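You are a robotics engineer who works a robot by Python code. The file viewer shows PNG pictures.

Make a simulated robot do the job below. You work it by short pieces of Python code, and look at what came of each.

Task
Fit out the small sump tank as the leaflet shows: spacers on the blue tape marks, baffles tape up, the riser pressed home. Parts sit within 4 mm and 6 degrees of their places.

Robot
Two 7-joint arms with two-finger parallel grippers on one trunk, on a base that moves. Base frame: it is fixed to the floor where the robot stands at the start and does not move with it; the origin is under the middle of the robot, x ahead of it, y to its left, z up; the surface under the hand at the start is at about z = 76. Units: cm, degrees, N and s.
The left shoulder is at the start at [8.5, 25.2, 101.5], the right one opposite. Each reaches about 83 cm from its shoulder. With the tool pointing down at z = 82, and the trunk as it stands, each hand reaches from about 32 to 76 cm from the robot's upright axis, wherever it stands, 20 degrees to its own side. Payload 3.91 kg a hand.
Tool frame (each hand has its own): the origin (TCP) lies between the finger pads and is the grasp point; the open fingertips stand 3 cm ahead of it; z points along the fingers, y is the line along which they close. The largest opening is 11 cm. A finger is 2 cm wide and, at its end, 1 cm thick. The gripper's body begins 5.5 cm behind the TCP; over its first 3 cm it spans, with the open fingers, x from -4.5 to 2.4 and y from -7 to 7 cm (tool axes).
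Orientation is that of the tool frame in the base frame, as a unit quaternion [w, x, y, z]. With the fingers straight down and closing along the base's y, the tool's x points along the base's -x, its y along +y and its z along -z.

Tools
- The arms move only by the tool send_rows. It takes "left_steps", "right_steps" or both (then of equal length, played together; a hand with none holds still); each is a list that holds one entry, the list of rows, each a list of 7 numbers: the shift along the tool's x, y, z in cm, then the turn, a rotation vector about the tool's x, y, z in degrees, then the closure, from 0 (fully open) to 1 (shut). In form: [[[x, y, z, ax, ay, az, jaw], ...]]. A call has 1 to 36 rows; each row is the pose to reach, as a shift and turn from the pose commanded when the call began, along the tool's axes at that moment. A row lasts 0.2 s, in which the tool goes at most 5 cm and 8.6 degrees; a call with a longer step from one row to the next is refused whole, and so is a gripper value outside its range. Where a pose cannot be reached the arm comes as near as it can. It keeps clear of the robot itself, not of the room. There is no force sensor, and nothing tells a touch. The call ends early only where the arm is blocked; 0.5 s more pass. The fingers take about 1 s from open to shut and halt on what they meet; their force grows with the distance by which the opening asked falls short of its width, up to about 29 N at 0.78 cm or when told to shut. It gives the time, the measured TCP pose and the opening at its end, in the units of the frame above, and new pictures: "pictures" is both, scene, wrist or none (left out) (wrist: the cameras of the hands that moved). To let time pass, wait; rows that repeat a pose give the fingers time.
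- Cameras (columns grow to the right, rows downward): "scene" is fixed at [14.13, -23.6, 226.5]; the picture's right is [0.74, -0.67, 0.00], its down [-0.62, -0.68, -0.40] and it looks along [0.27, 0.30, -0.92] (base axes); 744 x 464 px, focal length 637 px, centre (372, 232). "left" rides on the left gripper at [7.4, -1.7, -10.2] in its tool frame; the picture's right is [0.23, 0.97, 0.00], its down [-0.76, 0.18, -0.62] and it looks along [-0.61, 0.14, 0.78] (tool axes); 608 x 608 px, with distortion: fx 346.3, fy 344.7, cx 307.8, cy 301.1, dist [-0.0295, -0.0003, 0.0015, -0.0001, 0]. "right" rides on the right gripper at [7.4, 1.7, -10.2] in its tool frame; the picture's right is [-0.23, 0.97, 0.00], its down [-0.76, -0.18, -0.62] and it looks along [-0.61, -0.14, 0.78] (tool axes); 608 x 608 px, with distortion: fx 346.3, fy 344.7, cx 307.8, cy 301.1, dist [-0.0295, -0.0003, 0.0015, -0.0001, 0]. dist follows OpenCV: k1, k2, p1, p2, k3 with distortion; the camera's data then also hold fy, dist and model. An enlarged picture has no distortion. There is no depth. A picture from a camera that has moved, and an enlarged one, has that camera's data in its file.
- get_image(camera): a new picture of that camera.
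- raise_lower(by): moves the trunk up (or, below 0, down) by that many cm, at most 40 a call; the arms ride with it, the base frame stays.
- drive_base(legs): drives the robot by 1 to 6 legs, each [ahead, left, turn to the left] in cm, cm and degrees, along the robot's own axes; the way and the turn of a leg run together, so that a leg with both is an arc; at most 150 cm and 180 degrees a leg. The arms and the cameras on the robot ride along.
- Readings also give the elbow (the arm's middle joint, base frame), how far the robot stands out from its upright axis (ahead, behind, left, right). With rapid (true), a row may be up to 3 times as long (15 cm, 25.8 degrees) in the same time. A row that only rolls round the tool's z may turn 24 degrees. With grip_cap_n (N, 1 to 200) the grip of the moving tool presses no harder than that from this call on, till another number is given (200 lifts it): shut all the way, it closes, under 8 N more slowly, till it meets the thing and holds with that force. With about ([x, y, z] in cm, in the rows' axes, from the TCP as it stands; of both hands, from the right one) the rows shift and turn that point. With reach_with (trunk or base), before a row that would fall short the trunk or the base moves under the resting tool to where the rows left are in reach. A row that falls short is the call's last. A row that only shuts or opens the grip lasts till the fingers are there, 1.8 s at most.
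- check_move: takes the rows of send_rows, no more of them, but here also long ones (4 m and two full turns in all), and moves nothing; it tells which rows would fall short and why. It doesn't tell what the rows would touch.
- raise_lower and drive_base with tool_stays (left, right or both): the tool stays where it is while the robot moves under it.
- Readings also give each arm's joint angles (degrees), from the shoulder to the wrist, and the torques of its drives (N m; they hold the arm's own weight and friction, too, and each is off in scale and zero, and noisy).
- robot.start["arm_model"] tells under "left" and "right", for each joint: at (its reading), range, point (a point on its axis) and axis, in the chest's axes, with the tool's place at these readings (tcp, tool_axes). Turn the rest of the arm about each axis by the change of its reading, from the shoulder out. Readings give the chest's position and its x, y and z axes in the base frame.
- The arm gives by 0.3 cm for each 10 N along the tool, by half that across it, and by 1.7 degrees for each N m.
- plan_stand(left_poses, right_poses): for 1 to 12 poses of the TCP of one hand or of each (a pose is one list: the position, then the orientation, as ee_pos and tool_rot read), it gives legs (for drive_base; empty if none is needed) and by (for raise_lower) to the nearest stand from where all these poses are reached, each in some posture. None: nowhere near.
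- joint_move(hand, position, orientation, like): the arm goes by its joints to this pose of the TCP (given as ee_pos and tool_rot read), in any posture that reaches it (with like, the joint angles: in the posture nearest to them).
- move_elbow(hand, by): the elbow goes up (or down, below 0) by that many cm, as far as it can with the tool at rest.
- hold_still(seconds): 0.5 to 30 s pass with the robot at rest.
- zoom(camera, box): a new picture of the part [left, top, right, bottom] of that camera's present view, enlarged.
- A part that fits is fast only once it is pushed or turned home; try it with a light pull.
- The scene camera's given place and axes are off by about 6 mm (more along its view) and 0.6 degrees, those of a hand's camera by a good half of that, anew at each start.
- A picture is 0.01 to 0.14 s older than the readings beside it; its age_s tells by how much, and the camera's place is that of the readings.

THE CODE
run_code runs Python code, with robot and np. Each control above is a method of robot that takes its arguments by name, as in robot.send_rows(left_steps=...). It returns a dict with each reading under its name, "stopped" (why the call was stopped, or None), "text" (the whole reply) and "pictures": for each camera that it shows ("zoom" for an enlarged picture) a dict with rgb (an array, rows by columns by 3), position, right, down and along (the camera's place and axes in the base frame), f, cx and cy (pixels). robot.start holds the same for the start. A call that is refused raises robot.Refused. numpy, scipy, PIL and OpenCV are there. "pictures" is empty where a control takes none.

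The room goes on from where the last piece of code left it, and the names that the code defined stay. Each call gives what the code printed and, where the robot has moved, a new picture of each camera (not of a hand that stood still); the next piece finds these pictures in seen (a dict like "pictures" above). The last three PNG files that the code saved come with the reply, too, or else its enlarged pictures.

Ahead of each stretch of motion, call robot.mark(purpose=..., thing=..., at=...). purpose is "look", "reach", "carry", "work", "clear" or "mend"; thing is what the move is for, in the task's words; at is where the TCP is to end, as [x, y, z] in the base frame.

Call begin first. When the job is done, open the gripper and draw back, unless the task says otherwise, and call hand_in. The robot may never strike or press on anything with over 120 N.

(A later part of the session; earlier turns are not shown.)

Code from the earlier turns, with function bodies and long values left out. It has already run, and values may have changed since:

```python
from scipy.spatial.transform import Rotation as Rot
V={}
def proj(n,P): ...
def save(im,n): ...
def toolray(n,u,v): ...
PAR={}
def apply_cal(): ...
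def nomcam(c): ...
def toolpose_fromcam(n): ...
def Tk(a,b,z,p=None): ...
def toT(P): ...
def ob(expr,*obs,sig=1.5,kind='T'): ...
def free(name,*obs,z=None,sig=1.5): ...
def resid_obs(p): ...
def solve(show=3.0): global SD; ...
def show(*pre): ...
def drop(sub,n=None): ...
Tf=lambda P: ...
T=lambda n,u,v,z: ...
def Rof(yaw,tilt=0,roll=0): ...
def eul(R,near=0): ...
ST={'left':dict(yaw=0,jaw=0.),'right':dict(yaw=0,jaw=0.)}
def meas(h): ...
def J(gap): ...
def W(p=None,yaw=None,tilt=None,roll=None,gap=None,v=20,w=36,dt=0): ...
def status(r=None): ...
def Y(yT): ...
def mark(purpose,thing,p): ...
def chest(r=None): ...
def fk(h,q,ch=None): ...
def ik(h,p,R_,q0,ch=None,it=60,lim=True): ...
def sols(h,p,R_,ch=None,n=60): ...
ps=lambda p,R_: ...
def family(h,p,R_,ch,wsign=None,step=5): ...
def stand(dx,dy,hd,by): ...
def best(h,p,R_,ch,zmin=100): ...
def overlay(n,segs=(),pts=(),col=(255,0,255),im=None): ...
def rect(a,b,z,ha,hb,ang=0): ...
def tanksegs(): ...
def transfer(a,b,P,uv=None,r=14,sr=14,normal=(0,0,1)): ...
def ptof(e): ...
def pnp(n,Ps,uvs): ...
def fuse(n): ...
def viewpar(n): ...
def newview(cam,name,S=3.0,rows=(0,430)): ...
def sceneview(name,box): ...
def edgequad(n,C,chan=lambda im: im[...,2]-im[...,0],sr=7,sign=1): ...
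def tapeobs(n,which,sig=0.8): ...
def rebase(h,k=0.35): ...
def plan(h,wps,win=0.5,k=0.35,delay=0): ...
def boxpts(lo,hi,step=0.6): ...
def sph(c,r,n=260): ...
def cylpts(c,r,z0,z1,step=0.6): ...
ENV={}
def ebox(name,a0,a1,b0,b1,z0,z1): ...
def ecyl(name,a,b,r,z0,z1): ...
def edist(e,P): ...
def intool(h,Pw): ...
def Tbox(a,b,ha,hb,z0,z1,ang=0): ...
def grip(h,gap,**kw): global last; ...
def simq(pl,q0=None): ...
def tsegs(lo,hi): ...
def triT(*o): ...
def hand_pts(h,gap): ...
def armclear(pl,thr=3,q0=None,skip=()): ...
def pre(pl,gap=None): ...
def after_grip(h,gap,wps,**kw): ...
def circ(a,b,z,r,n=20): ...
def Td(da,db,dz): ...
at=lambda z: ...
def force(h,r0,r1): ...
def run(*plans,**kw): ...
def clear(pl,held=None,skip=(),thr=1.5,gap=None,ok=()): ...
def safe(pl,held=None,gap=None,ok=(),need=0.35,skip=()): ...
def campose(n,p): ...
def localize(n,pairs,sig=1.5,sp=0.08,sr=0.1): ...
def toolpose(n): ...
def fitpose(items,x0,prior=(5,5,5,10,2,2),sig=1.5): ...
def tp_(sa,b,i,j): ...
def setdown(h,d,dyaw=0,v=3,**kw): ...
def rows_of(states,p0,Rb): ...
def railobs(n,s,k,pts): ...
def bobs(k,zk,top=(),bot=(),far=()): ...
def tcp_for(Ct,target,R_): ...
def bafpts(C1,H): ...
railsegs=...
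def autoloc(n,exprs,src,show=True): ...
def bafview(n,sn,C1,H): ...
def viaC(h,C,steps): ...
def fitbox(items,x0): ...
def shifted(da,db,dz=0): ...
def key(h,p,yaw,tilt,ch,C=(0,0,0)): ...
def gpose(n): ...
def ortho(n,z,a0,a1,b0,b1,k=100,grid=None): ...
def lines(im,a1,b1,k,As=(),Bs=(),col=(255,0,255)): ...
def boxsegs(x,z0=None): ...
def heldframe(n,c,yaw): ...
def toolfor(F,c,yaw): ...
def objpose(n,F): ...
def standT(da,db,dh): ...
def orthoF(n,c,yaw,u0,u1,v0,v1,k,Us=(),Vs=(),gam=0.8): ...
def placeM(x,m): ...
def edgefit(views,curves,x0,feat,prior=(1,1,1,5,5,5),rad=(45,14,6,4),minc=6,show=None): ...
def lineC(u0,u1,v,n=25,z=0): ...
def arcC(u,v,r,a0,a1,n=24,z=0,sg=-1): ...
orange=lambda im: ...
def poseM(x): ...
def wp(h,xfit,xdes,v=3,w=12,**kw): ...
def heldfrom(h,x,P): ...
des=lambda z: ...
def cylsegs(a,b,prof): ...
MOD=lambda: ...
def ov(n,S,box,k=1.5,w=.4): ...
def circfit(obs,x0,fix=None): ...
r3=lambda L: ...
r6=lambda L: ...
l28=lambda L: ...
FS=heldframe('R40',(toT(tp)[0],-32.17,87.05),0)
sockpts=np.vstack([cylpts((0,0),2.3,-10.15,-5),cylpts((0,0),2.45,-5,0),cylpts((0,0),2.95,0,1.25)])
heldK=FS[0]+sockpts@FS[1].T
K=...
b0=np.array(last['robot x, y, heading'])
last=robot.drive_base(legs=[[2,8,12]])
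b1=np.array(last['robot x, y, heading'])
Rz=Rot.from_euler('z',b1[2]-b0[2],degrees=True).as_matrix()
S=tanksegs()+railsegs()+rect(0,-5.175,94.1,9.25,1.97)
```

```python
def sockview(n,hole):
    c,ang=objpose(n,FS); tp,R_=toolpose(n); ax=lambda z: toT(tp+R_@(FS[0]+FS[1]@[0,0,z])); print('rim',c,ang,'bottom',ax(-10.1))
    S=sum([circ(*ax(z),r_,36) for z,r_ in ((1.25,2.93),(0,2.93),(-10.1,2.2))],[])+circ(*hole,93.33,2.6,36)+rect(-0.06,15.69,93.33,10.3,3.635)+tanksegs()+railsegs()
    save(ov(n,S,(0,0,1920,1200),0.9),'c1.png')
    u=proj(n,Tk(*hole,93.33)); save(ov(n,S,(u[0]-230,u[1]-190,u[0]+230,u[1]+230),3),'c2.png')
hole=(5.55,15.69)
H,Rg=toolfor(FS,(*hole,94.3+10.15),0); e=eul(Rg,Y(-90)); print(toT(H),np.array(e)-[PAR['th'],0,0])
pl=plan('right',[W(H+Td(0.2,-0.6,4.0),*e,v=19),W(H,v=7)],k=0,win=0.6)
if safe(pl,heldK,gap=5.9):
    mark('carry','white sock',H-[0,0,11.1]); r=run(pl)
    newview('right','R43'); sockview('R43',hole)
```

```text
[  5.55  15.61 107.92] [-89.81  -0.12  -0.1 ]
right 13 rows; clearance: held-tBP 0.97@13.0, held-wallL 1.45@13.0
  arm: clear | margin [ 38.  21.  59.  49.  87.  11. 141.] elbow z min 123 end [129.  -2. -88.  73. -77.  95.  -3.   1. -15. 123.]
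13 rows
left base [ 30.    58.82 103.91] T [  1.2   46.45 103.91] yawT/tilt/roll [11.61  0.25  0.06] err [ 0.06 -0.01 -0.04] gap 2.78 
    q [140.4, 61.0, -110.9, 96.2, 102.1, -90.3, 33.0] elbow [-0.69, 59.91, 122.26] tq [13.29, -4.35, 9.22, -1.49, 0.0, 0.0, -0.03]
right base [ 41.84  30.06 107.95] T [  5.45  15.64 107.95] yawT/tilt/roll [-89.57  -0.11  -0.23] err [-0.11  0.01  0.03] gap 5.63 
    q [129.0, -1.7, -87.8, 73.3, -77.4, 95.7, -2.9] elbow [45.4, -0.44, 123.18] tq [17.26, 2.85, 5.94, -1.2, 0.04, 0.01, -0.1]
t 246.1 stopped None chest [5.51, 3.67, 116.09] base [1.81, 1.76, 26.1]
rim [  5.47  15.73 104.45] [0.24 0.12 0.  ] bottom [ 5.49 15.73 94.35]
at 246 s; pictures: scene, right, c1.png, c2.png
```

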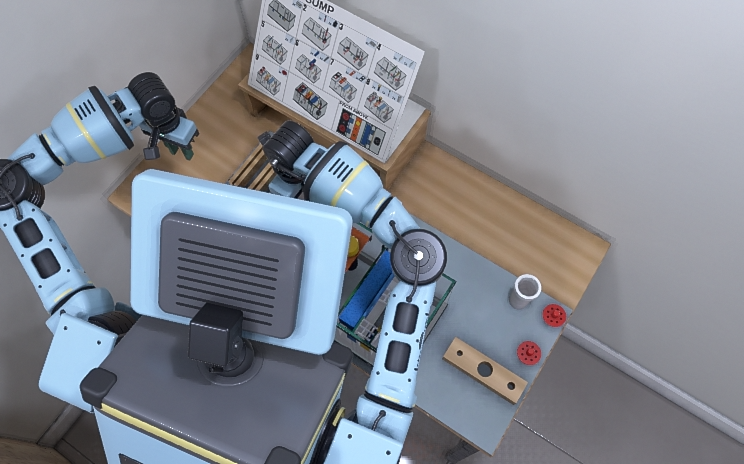

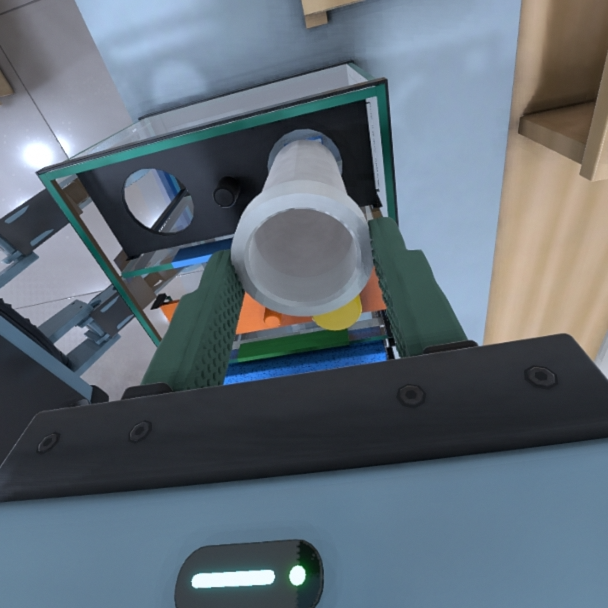

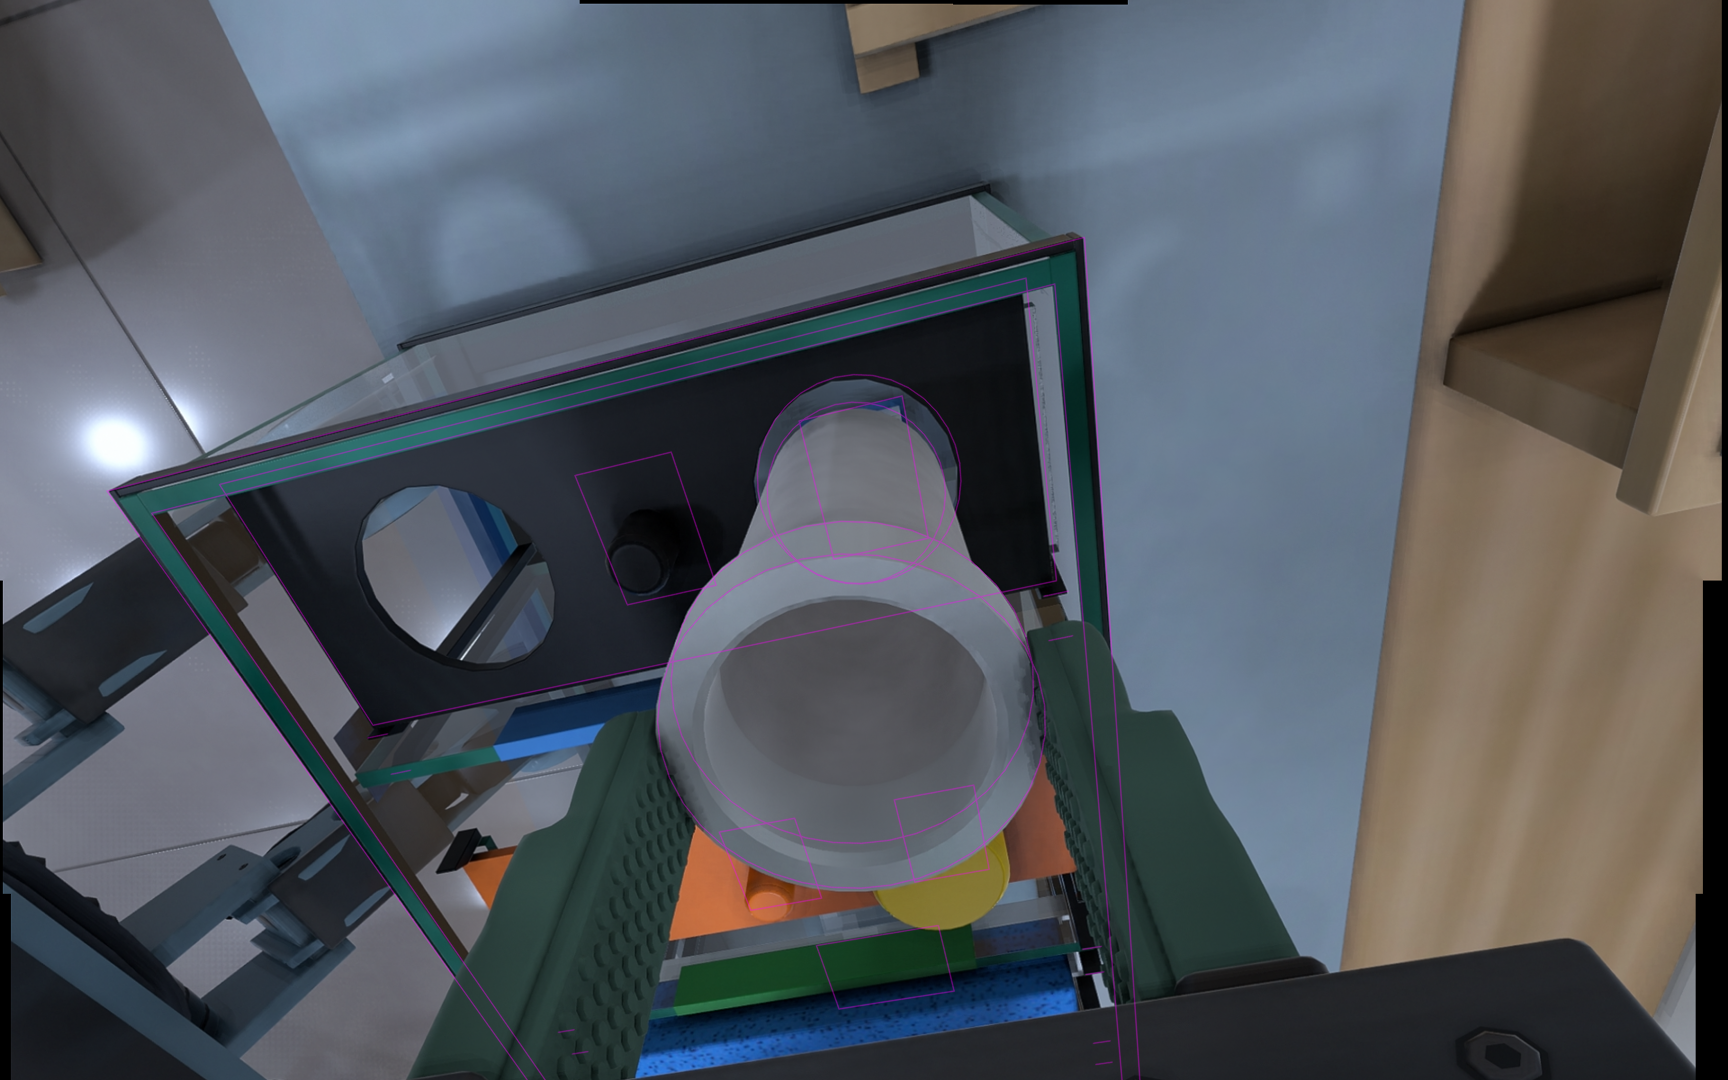

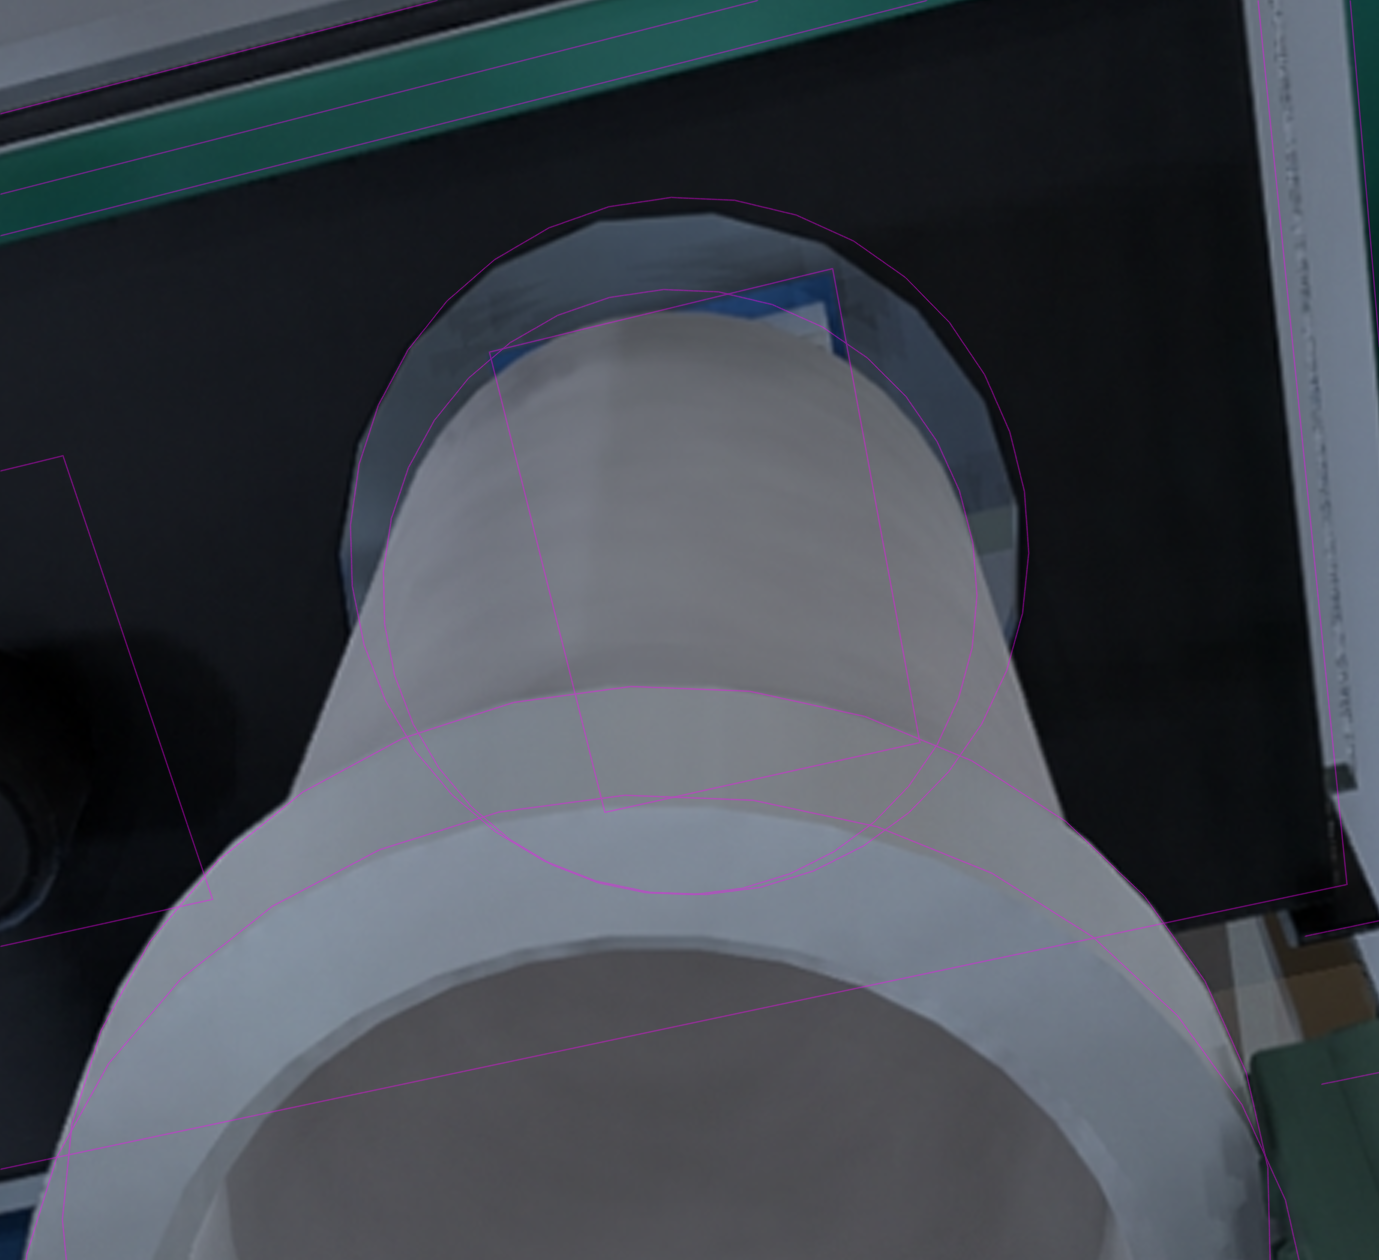

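```python
p=ST['right']['p']; r0=last; d=np.array([0.0,-0.10])
pl=plan('right',[W(p+Td(*d,-0.7),v=3),W(p+Td(*d,-2.0),v=4),W(p+Td(*d,-9.8),v=9),W(p+Td(*d,-11.05),v=3)],k=0,win=0.35)
if safe(pl,heldK,gap=5.7,ok=('held-tBP','fing-tBP')):
    r=run(pl); print(force('right',r0,r))
    newview('right','R44'); sockview('R44',(5.5,15.66))
```

```text
right 11 rows; clearance: held-tBP -0.18@8.0, fing-tBP 0.53@11.0, fing-wallF 0.56@10.5, fing-tBK 0.67@11.0, held-wallL 0.9@10.0, fing-ledge1F 1.03@11.0, held-ledge1F 1.14@11.0, held-tB0 1.21@11.0
  arm: clear | margin [ 41.  21.  52.  66.  79.  19. 169.] elbow z min 118 end [120.  -1. -95.  78. -85.  86.  -1.   2. -15. 118.]
11 rows
left base [ 30.    58.82 103.92] T [  1.2   46.45 103.92] yawT/tilt/roll [11.61  0.25  0.06] err [ 0.06 -0.01 -0.03] gap 2.78 
    q [140.4, 61.0, -110.9, 96.2, 102.1, -90.3, 33.0] elbow [-0.69, 59.91, 122.26] tq [13.1, -5.26, 9.17, -1.73, -0.03, 0.03, -0.02]
right base [41.92 30.09 96.98] T [ 5.53 15.65 96.98] yawT/tilt/roll [-89.57  -0.09  -0.07] err [-0.05  0.13  0.11] gap 5.63 
    q [119.5, -0.8, -94.4, 77.4, -85.0, 86.7, -0.9] elbow [46.37, -0.39, 117.53] tq [17.11, 1.55, 6.31, -0.95, 0.14, 0.09, -0.02]
t 248.5 stopped None chest [5.51, 3.67, 116.1] base [1.81, 1.76, 26.1]
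[-1.67  1.18 -0.  ]
rim [ 5.54 15.79 93.48] [0.27 0.03 0.04] bottom [ 5.55 15.8  83.38]
at 248 s; pictures: scene, right, c1.png, c2.png
```

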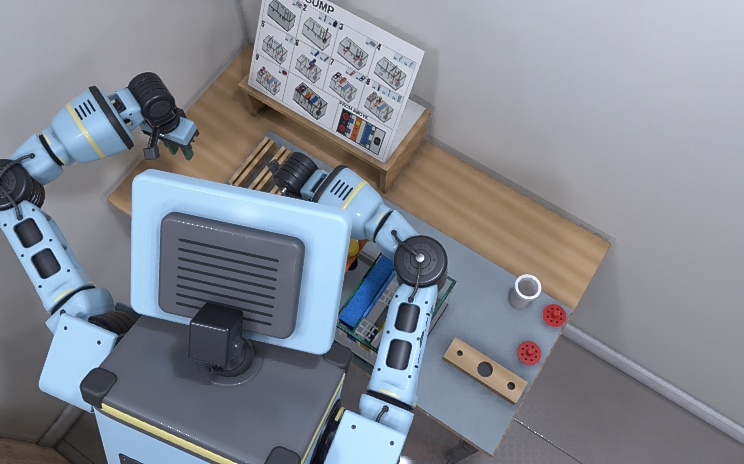

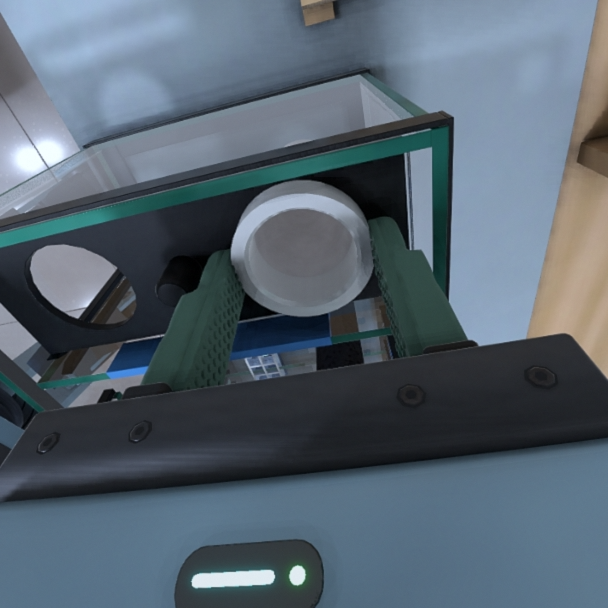

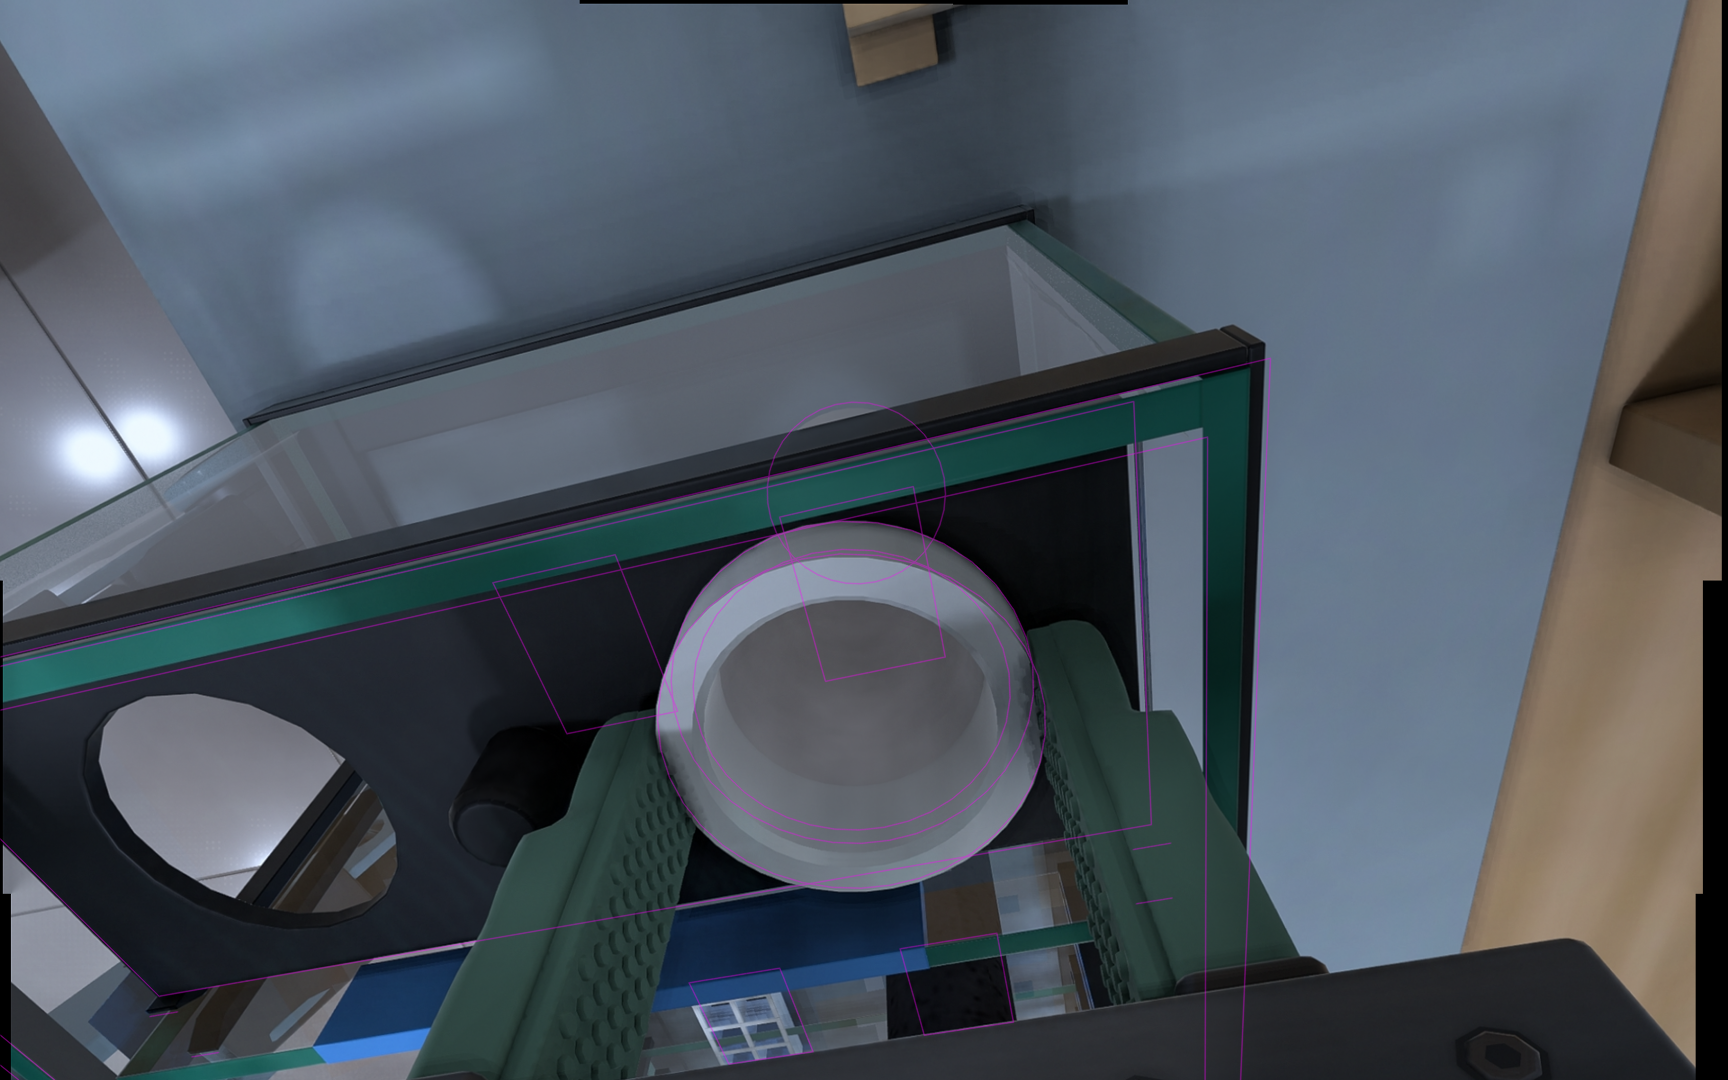

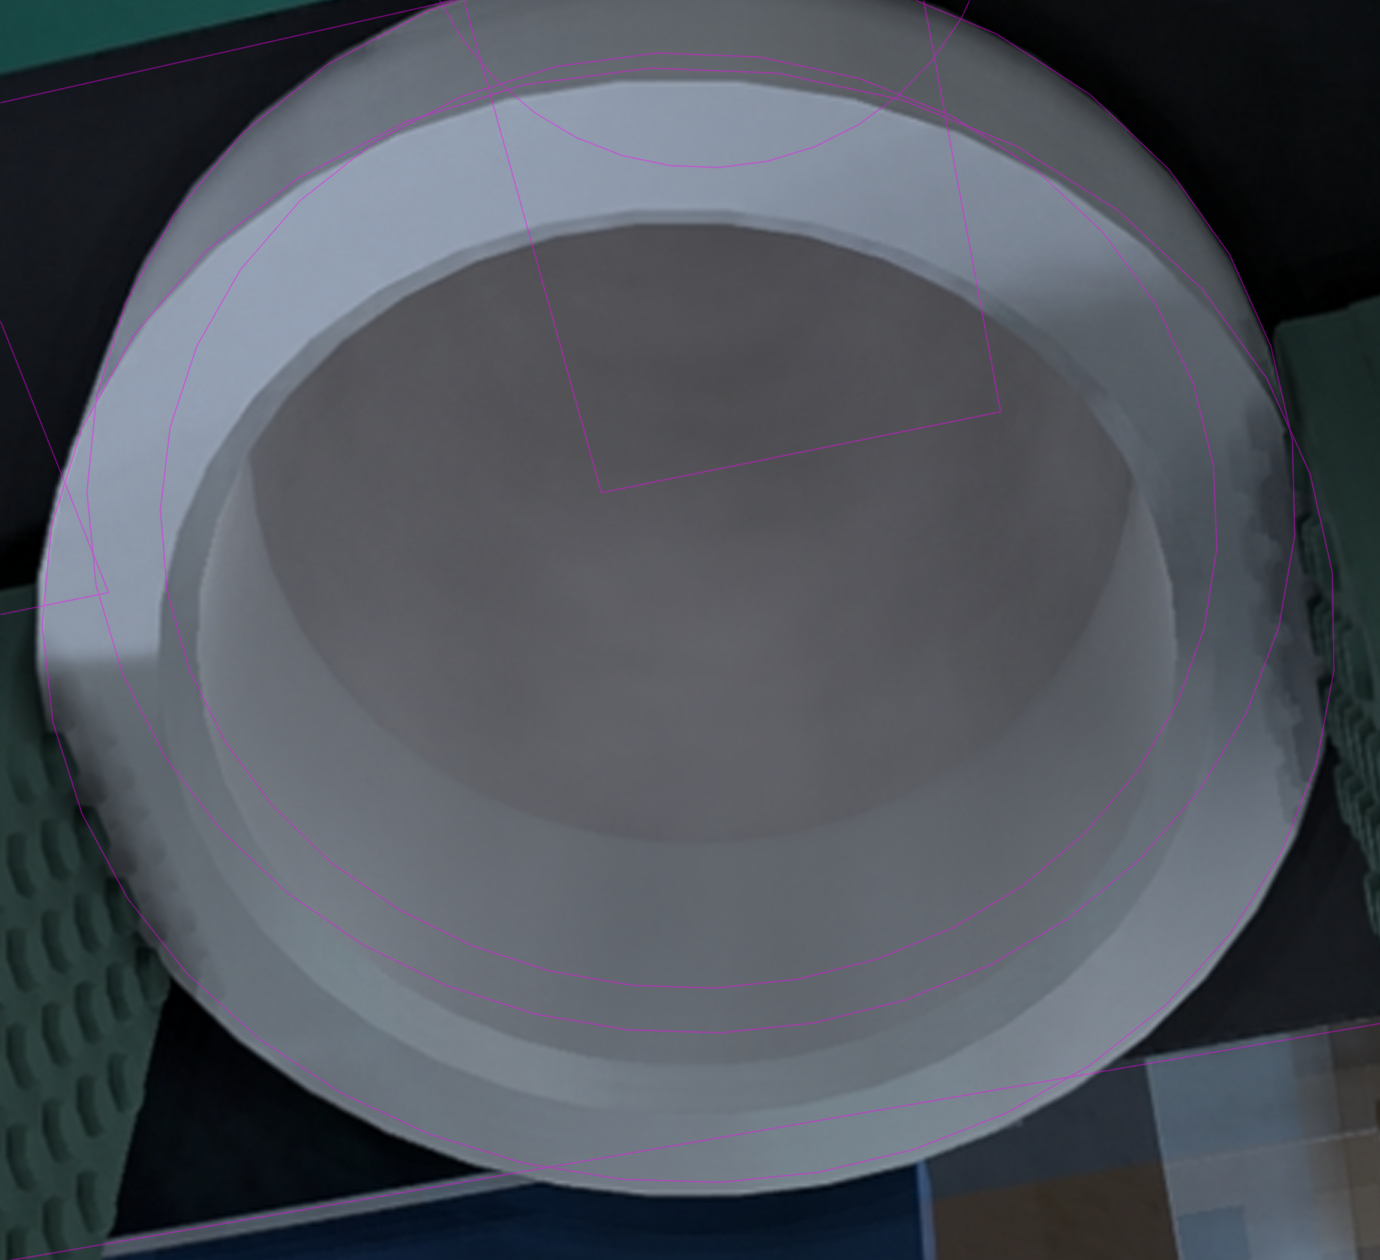

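```python
ecyl('tK1',5.57,15.69,2.9,93.3,94.6)
G=Tk(21.66,-33.81,90.55); pt=toT(ST['right']['p']); j0=ST['right']['jaw']; ST['right']['jaw']=J(6.35)
pl=plan('right',[W(Tk(pt[0],pt[1],98.8),v=7),W(Tk(pt[0],pt[1],102.2),v=13),W(Tk(7.5,9,104),Y(-90),0,0,v=20),W(Tk(21,-31.8,101),gap=7.7,v=23.5),W(Tk(21.66,-33.81,96.5),v=16),W(G,v=11)],k=0,win=0.5); ST['right']['jaw']=j0
if safe(pl,ok=('fing-tBP','fing-tK1','fing-wallF','fing-tBK')):
    mark('clear','white sock',Tk(pt[0],pt[1],102.2)); grip('right',6.35)
    newview('right','R45')
    save(np.hstack([V[n]['rgb'][450:1100,600:1300] for n in ('R44','R45')]),'c2.png')
    mark('reach','white sock',G); r=run(pl)
    newview('right','R46'); tp,R_=toolpose('R46'); print('TCP',toT(tp))
    S=cylsegs(21.66,-33.81,[(88.3,2.93),(87.05,2.93),(76.95,2.2)])+tanksegs()+cylsegs(23.1,-42.72,[(79.8,.6),(78,2.85)])+cylsegs(11.71,-41.99,[(79.85,.6),(78,2.85)])
    save(ov('R46',S,(300,100,1500,1200),1.3),'c1.png')
```

```text
right 21 rows; clearance: fing-wallF 0.24@0.0, fing-tK1 0.26@0.0, fing-tBK 0.49@0.0, fing-tBP 0.53@0.0, fing-sock2 0.88@21.0, fing-ledge1F 1.03@0.0
  arm: clear | margin [ 45.  22.  51.  45.  74.  21. 116.] elbow z min 114 end [113.  60. -96.  82. -90.  81. -56.  -5. -48. 114.]
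right gap 6.32 stopped None
21 rows
left base [ 30.01  58.83 103.91] T [  1.21  46.46 103.91] yawT/tilt/roll [11.61  0.25  0.06] err [ 0.07 -0.   -0.04] gap 2.78 
    q [140.1, 60.9, -111.0, 96.2, 102.0, -90.0, 33.0] elbow [-0.6, 59.78, 122.09] tq [13.2, -5.23, 8.94, -1.53, 0.01, 0.01, 0.0]
right base [ 70.09 -13.82  90.41] T [ 21.79 -33.92  90.41] yawT/tilt/roll [-89.82   0.11   0.23] err [ 0.16 -0.08 -0.14] gap 7.65 
    q [111.9, 60.0, -95.9, 81.4, -90.1, 81.4, -57.1] elbow [47.29, -34.08, 114.16] tq [15.07, 1.09, 6.64, -0.58, 0.04, 0.03, 0.0]
t 253.8 stopped None chest [5.39, 3.6, 116.28] base [1.81, 1.76, 26.1]
TCP [ 21.78 -33.84  90.39]
at 254 s; pictures: scene, right, c2.png, c1.png
```

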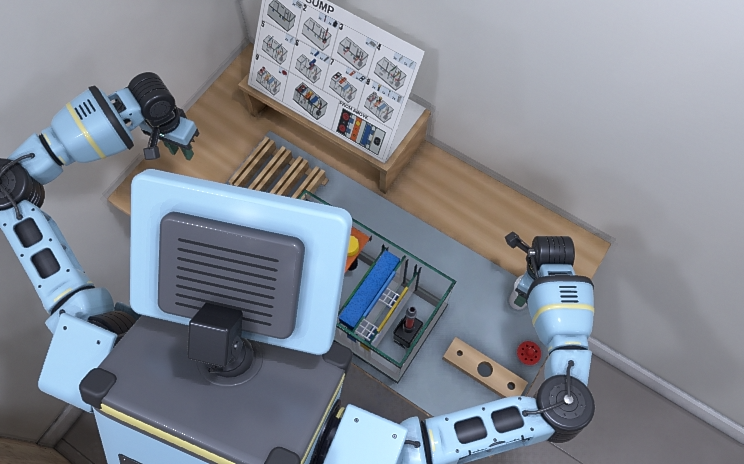

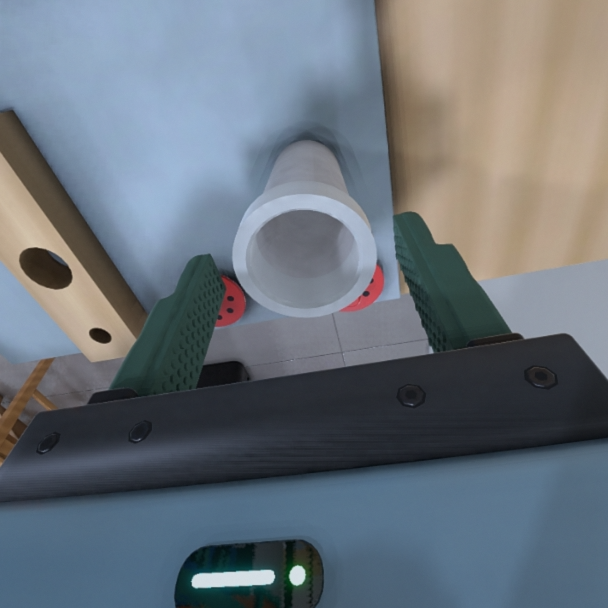

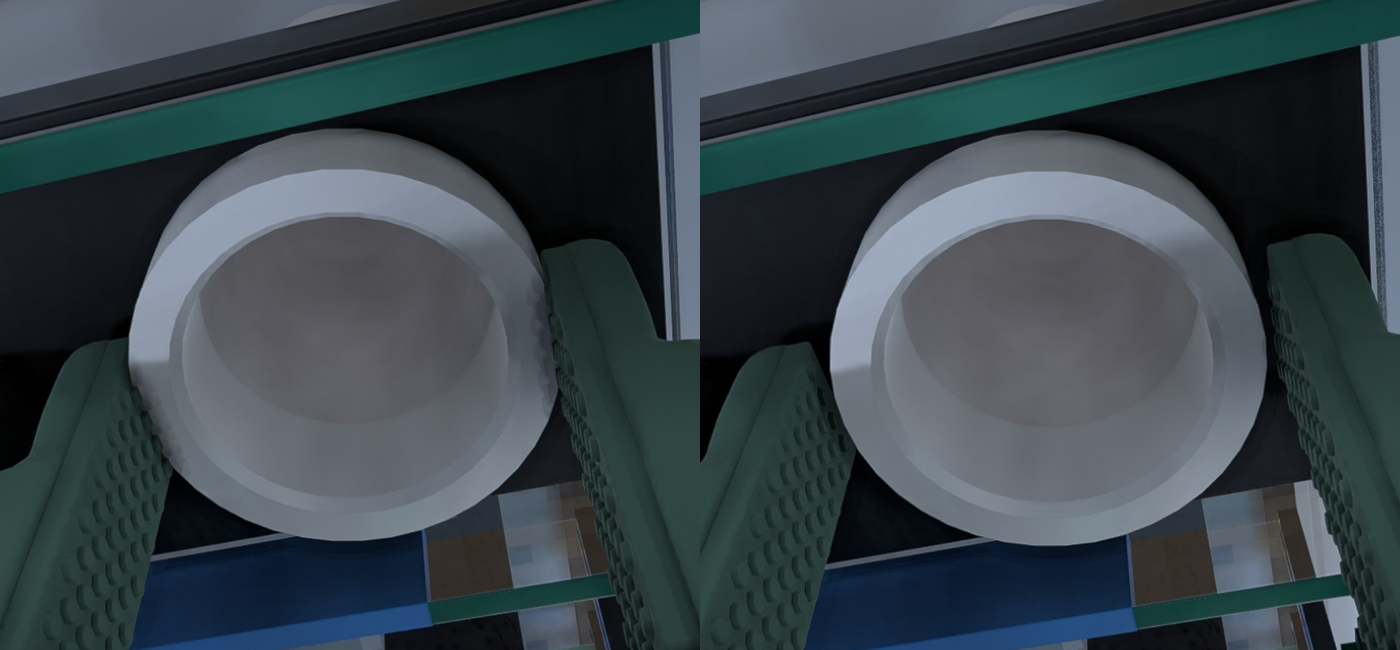

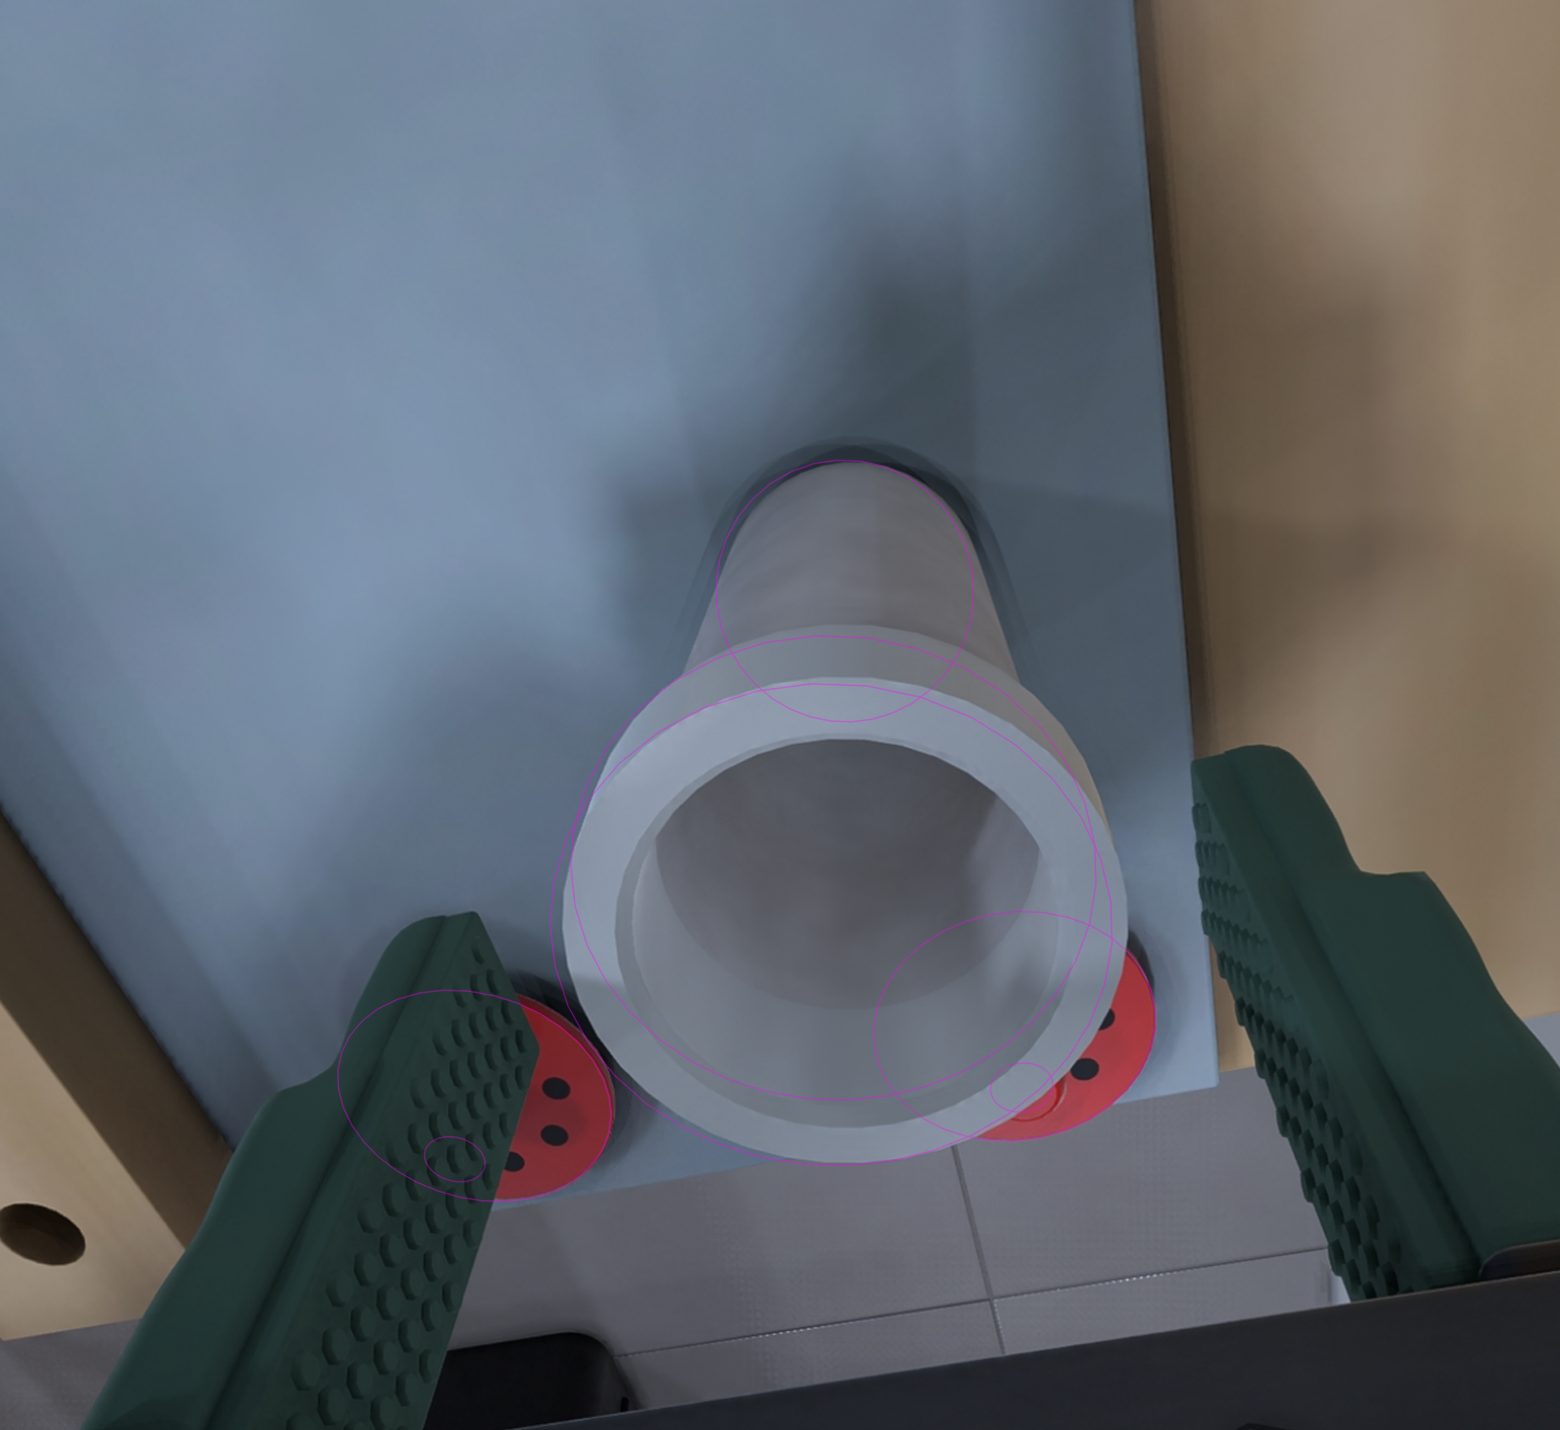

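```python
g=grip('right',0)
newview('right','R47')
FS=(FS[0]+[-0.04,0,-0.03],FS[1]); heldK=FS[0]+sockpts@FS[1].T
ENV.pop('sock2',None); pt=toT(ST['right']['p'])
hole=(-5.66,15.69)
H,Rg=toolfor(FS,(*hole,94.3+10.15),0); e=eul(Rg,Y(-90)); print(toT(H),np.array(e)-[PAR['th'],0,0])
pl=plan('right',[W(Tk(pt[0],pt[1],94),v=9),W(Tk(19.5,-30,108),v=19),W(Tk(15,-23,112.3),v=20),W(H+Td(0.5,-0.9,4.2),*e,v=21),W(H,v=7)],k=0,win=0.6)
if safe(pl,heldK,gap=5.9,ok=('held-table',)) and 5.5<g<6.1:
    mark('carry','white sock',H-[0,0,11.1]); r=run(pl)
    newview('right','R48'); sockview('R48',hole)
```

```text
right gap 5.78 stopped None
[ -5.66  15.65 107.89] [-89.81  -0.12  -0.1 ]
right 25 rows; clearance: held-table 0.15@0.0, held-tBP 0.97@25.0, held-wallL 1.45@25.0
  arm: clear | margin [ 34.  21.  51.  38.  74.  10. 115.] elbow z min 114 end [133.  -2. -88.  92. -72.  90.  16.   0. -15. 126.]
25 rows
left base [ 30.    58.83 103.91] T [  1.2   46.46 103.91] yawT/tilt/roll [11.61  0.25  0.06] err [ 0.06 -0.   -0.04] gap 2.78 
    q [139.8, 60.9, -111.2, 96.1, 101.9, -89.8, 33.0] elbow [-0.85, 59.83, 122.44] tq [13.42, -4.44, 9.28, -1.79, 0.01, -0.03, 0.0]
right base [ 31.02  27.27 107.88] T [ -5.73  15.65 107.88] yawT/tilt/roll [-89.73   0.     0.  ] err [-0.07 -0.01 -0.01] gap 5.78 
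    q [133.8, -2.1, -89.5, 92.6, -71.1, 88.9, 16.1] elbow [44.19, -0.63, 126.56] tq [14.81, 4.44, 6.78, -2.4, -0.04, -0.07, -0.08]
t 260.4 stopped None chest [5.35, 3.69, 116.48] base [1.81, 1.76, 26.1]
rim [ -5.69  15.67 104.35] [ 0.12 -0.09  0.17] bottom [-5.71 15.7  94.25]
at 260 s; pictures: scene, right, c1.png, c2.png
```

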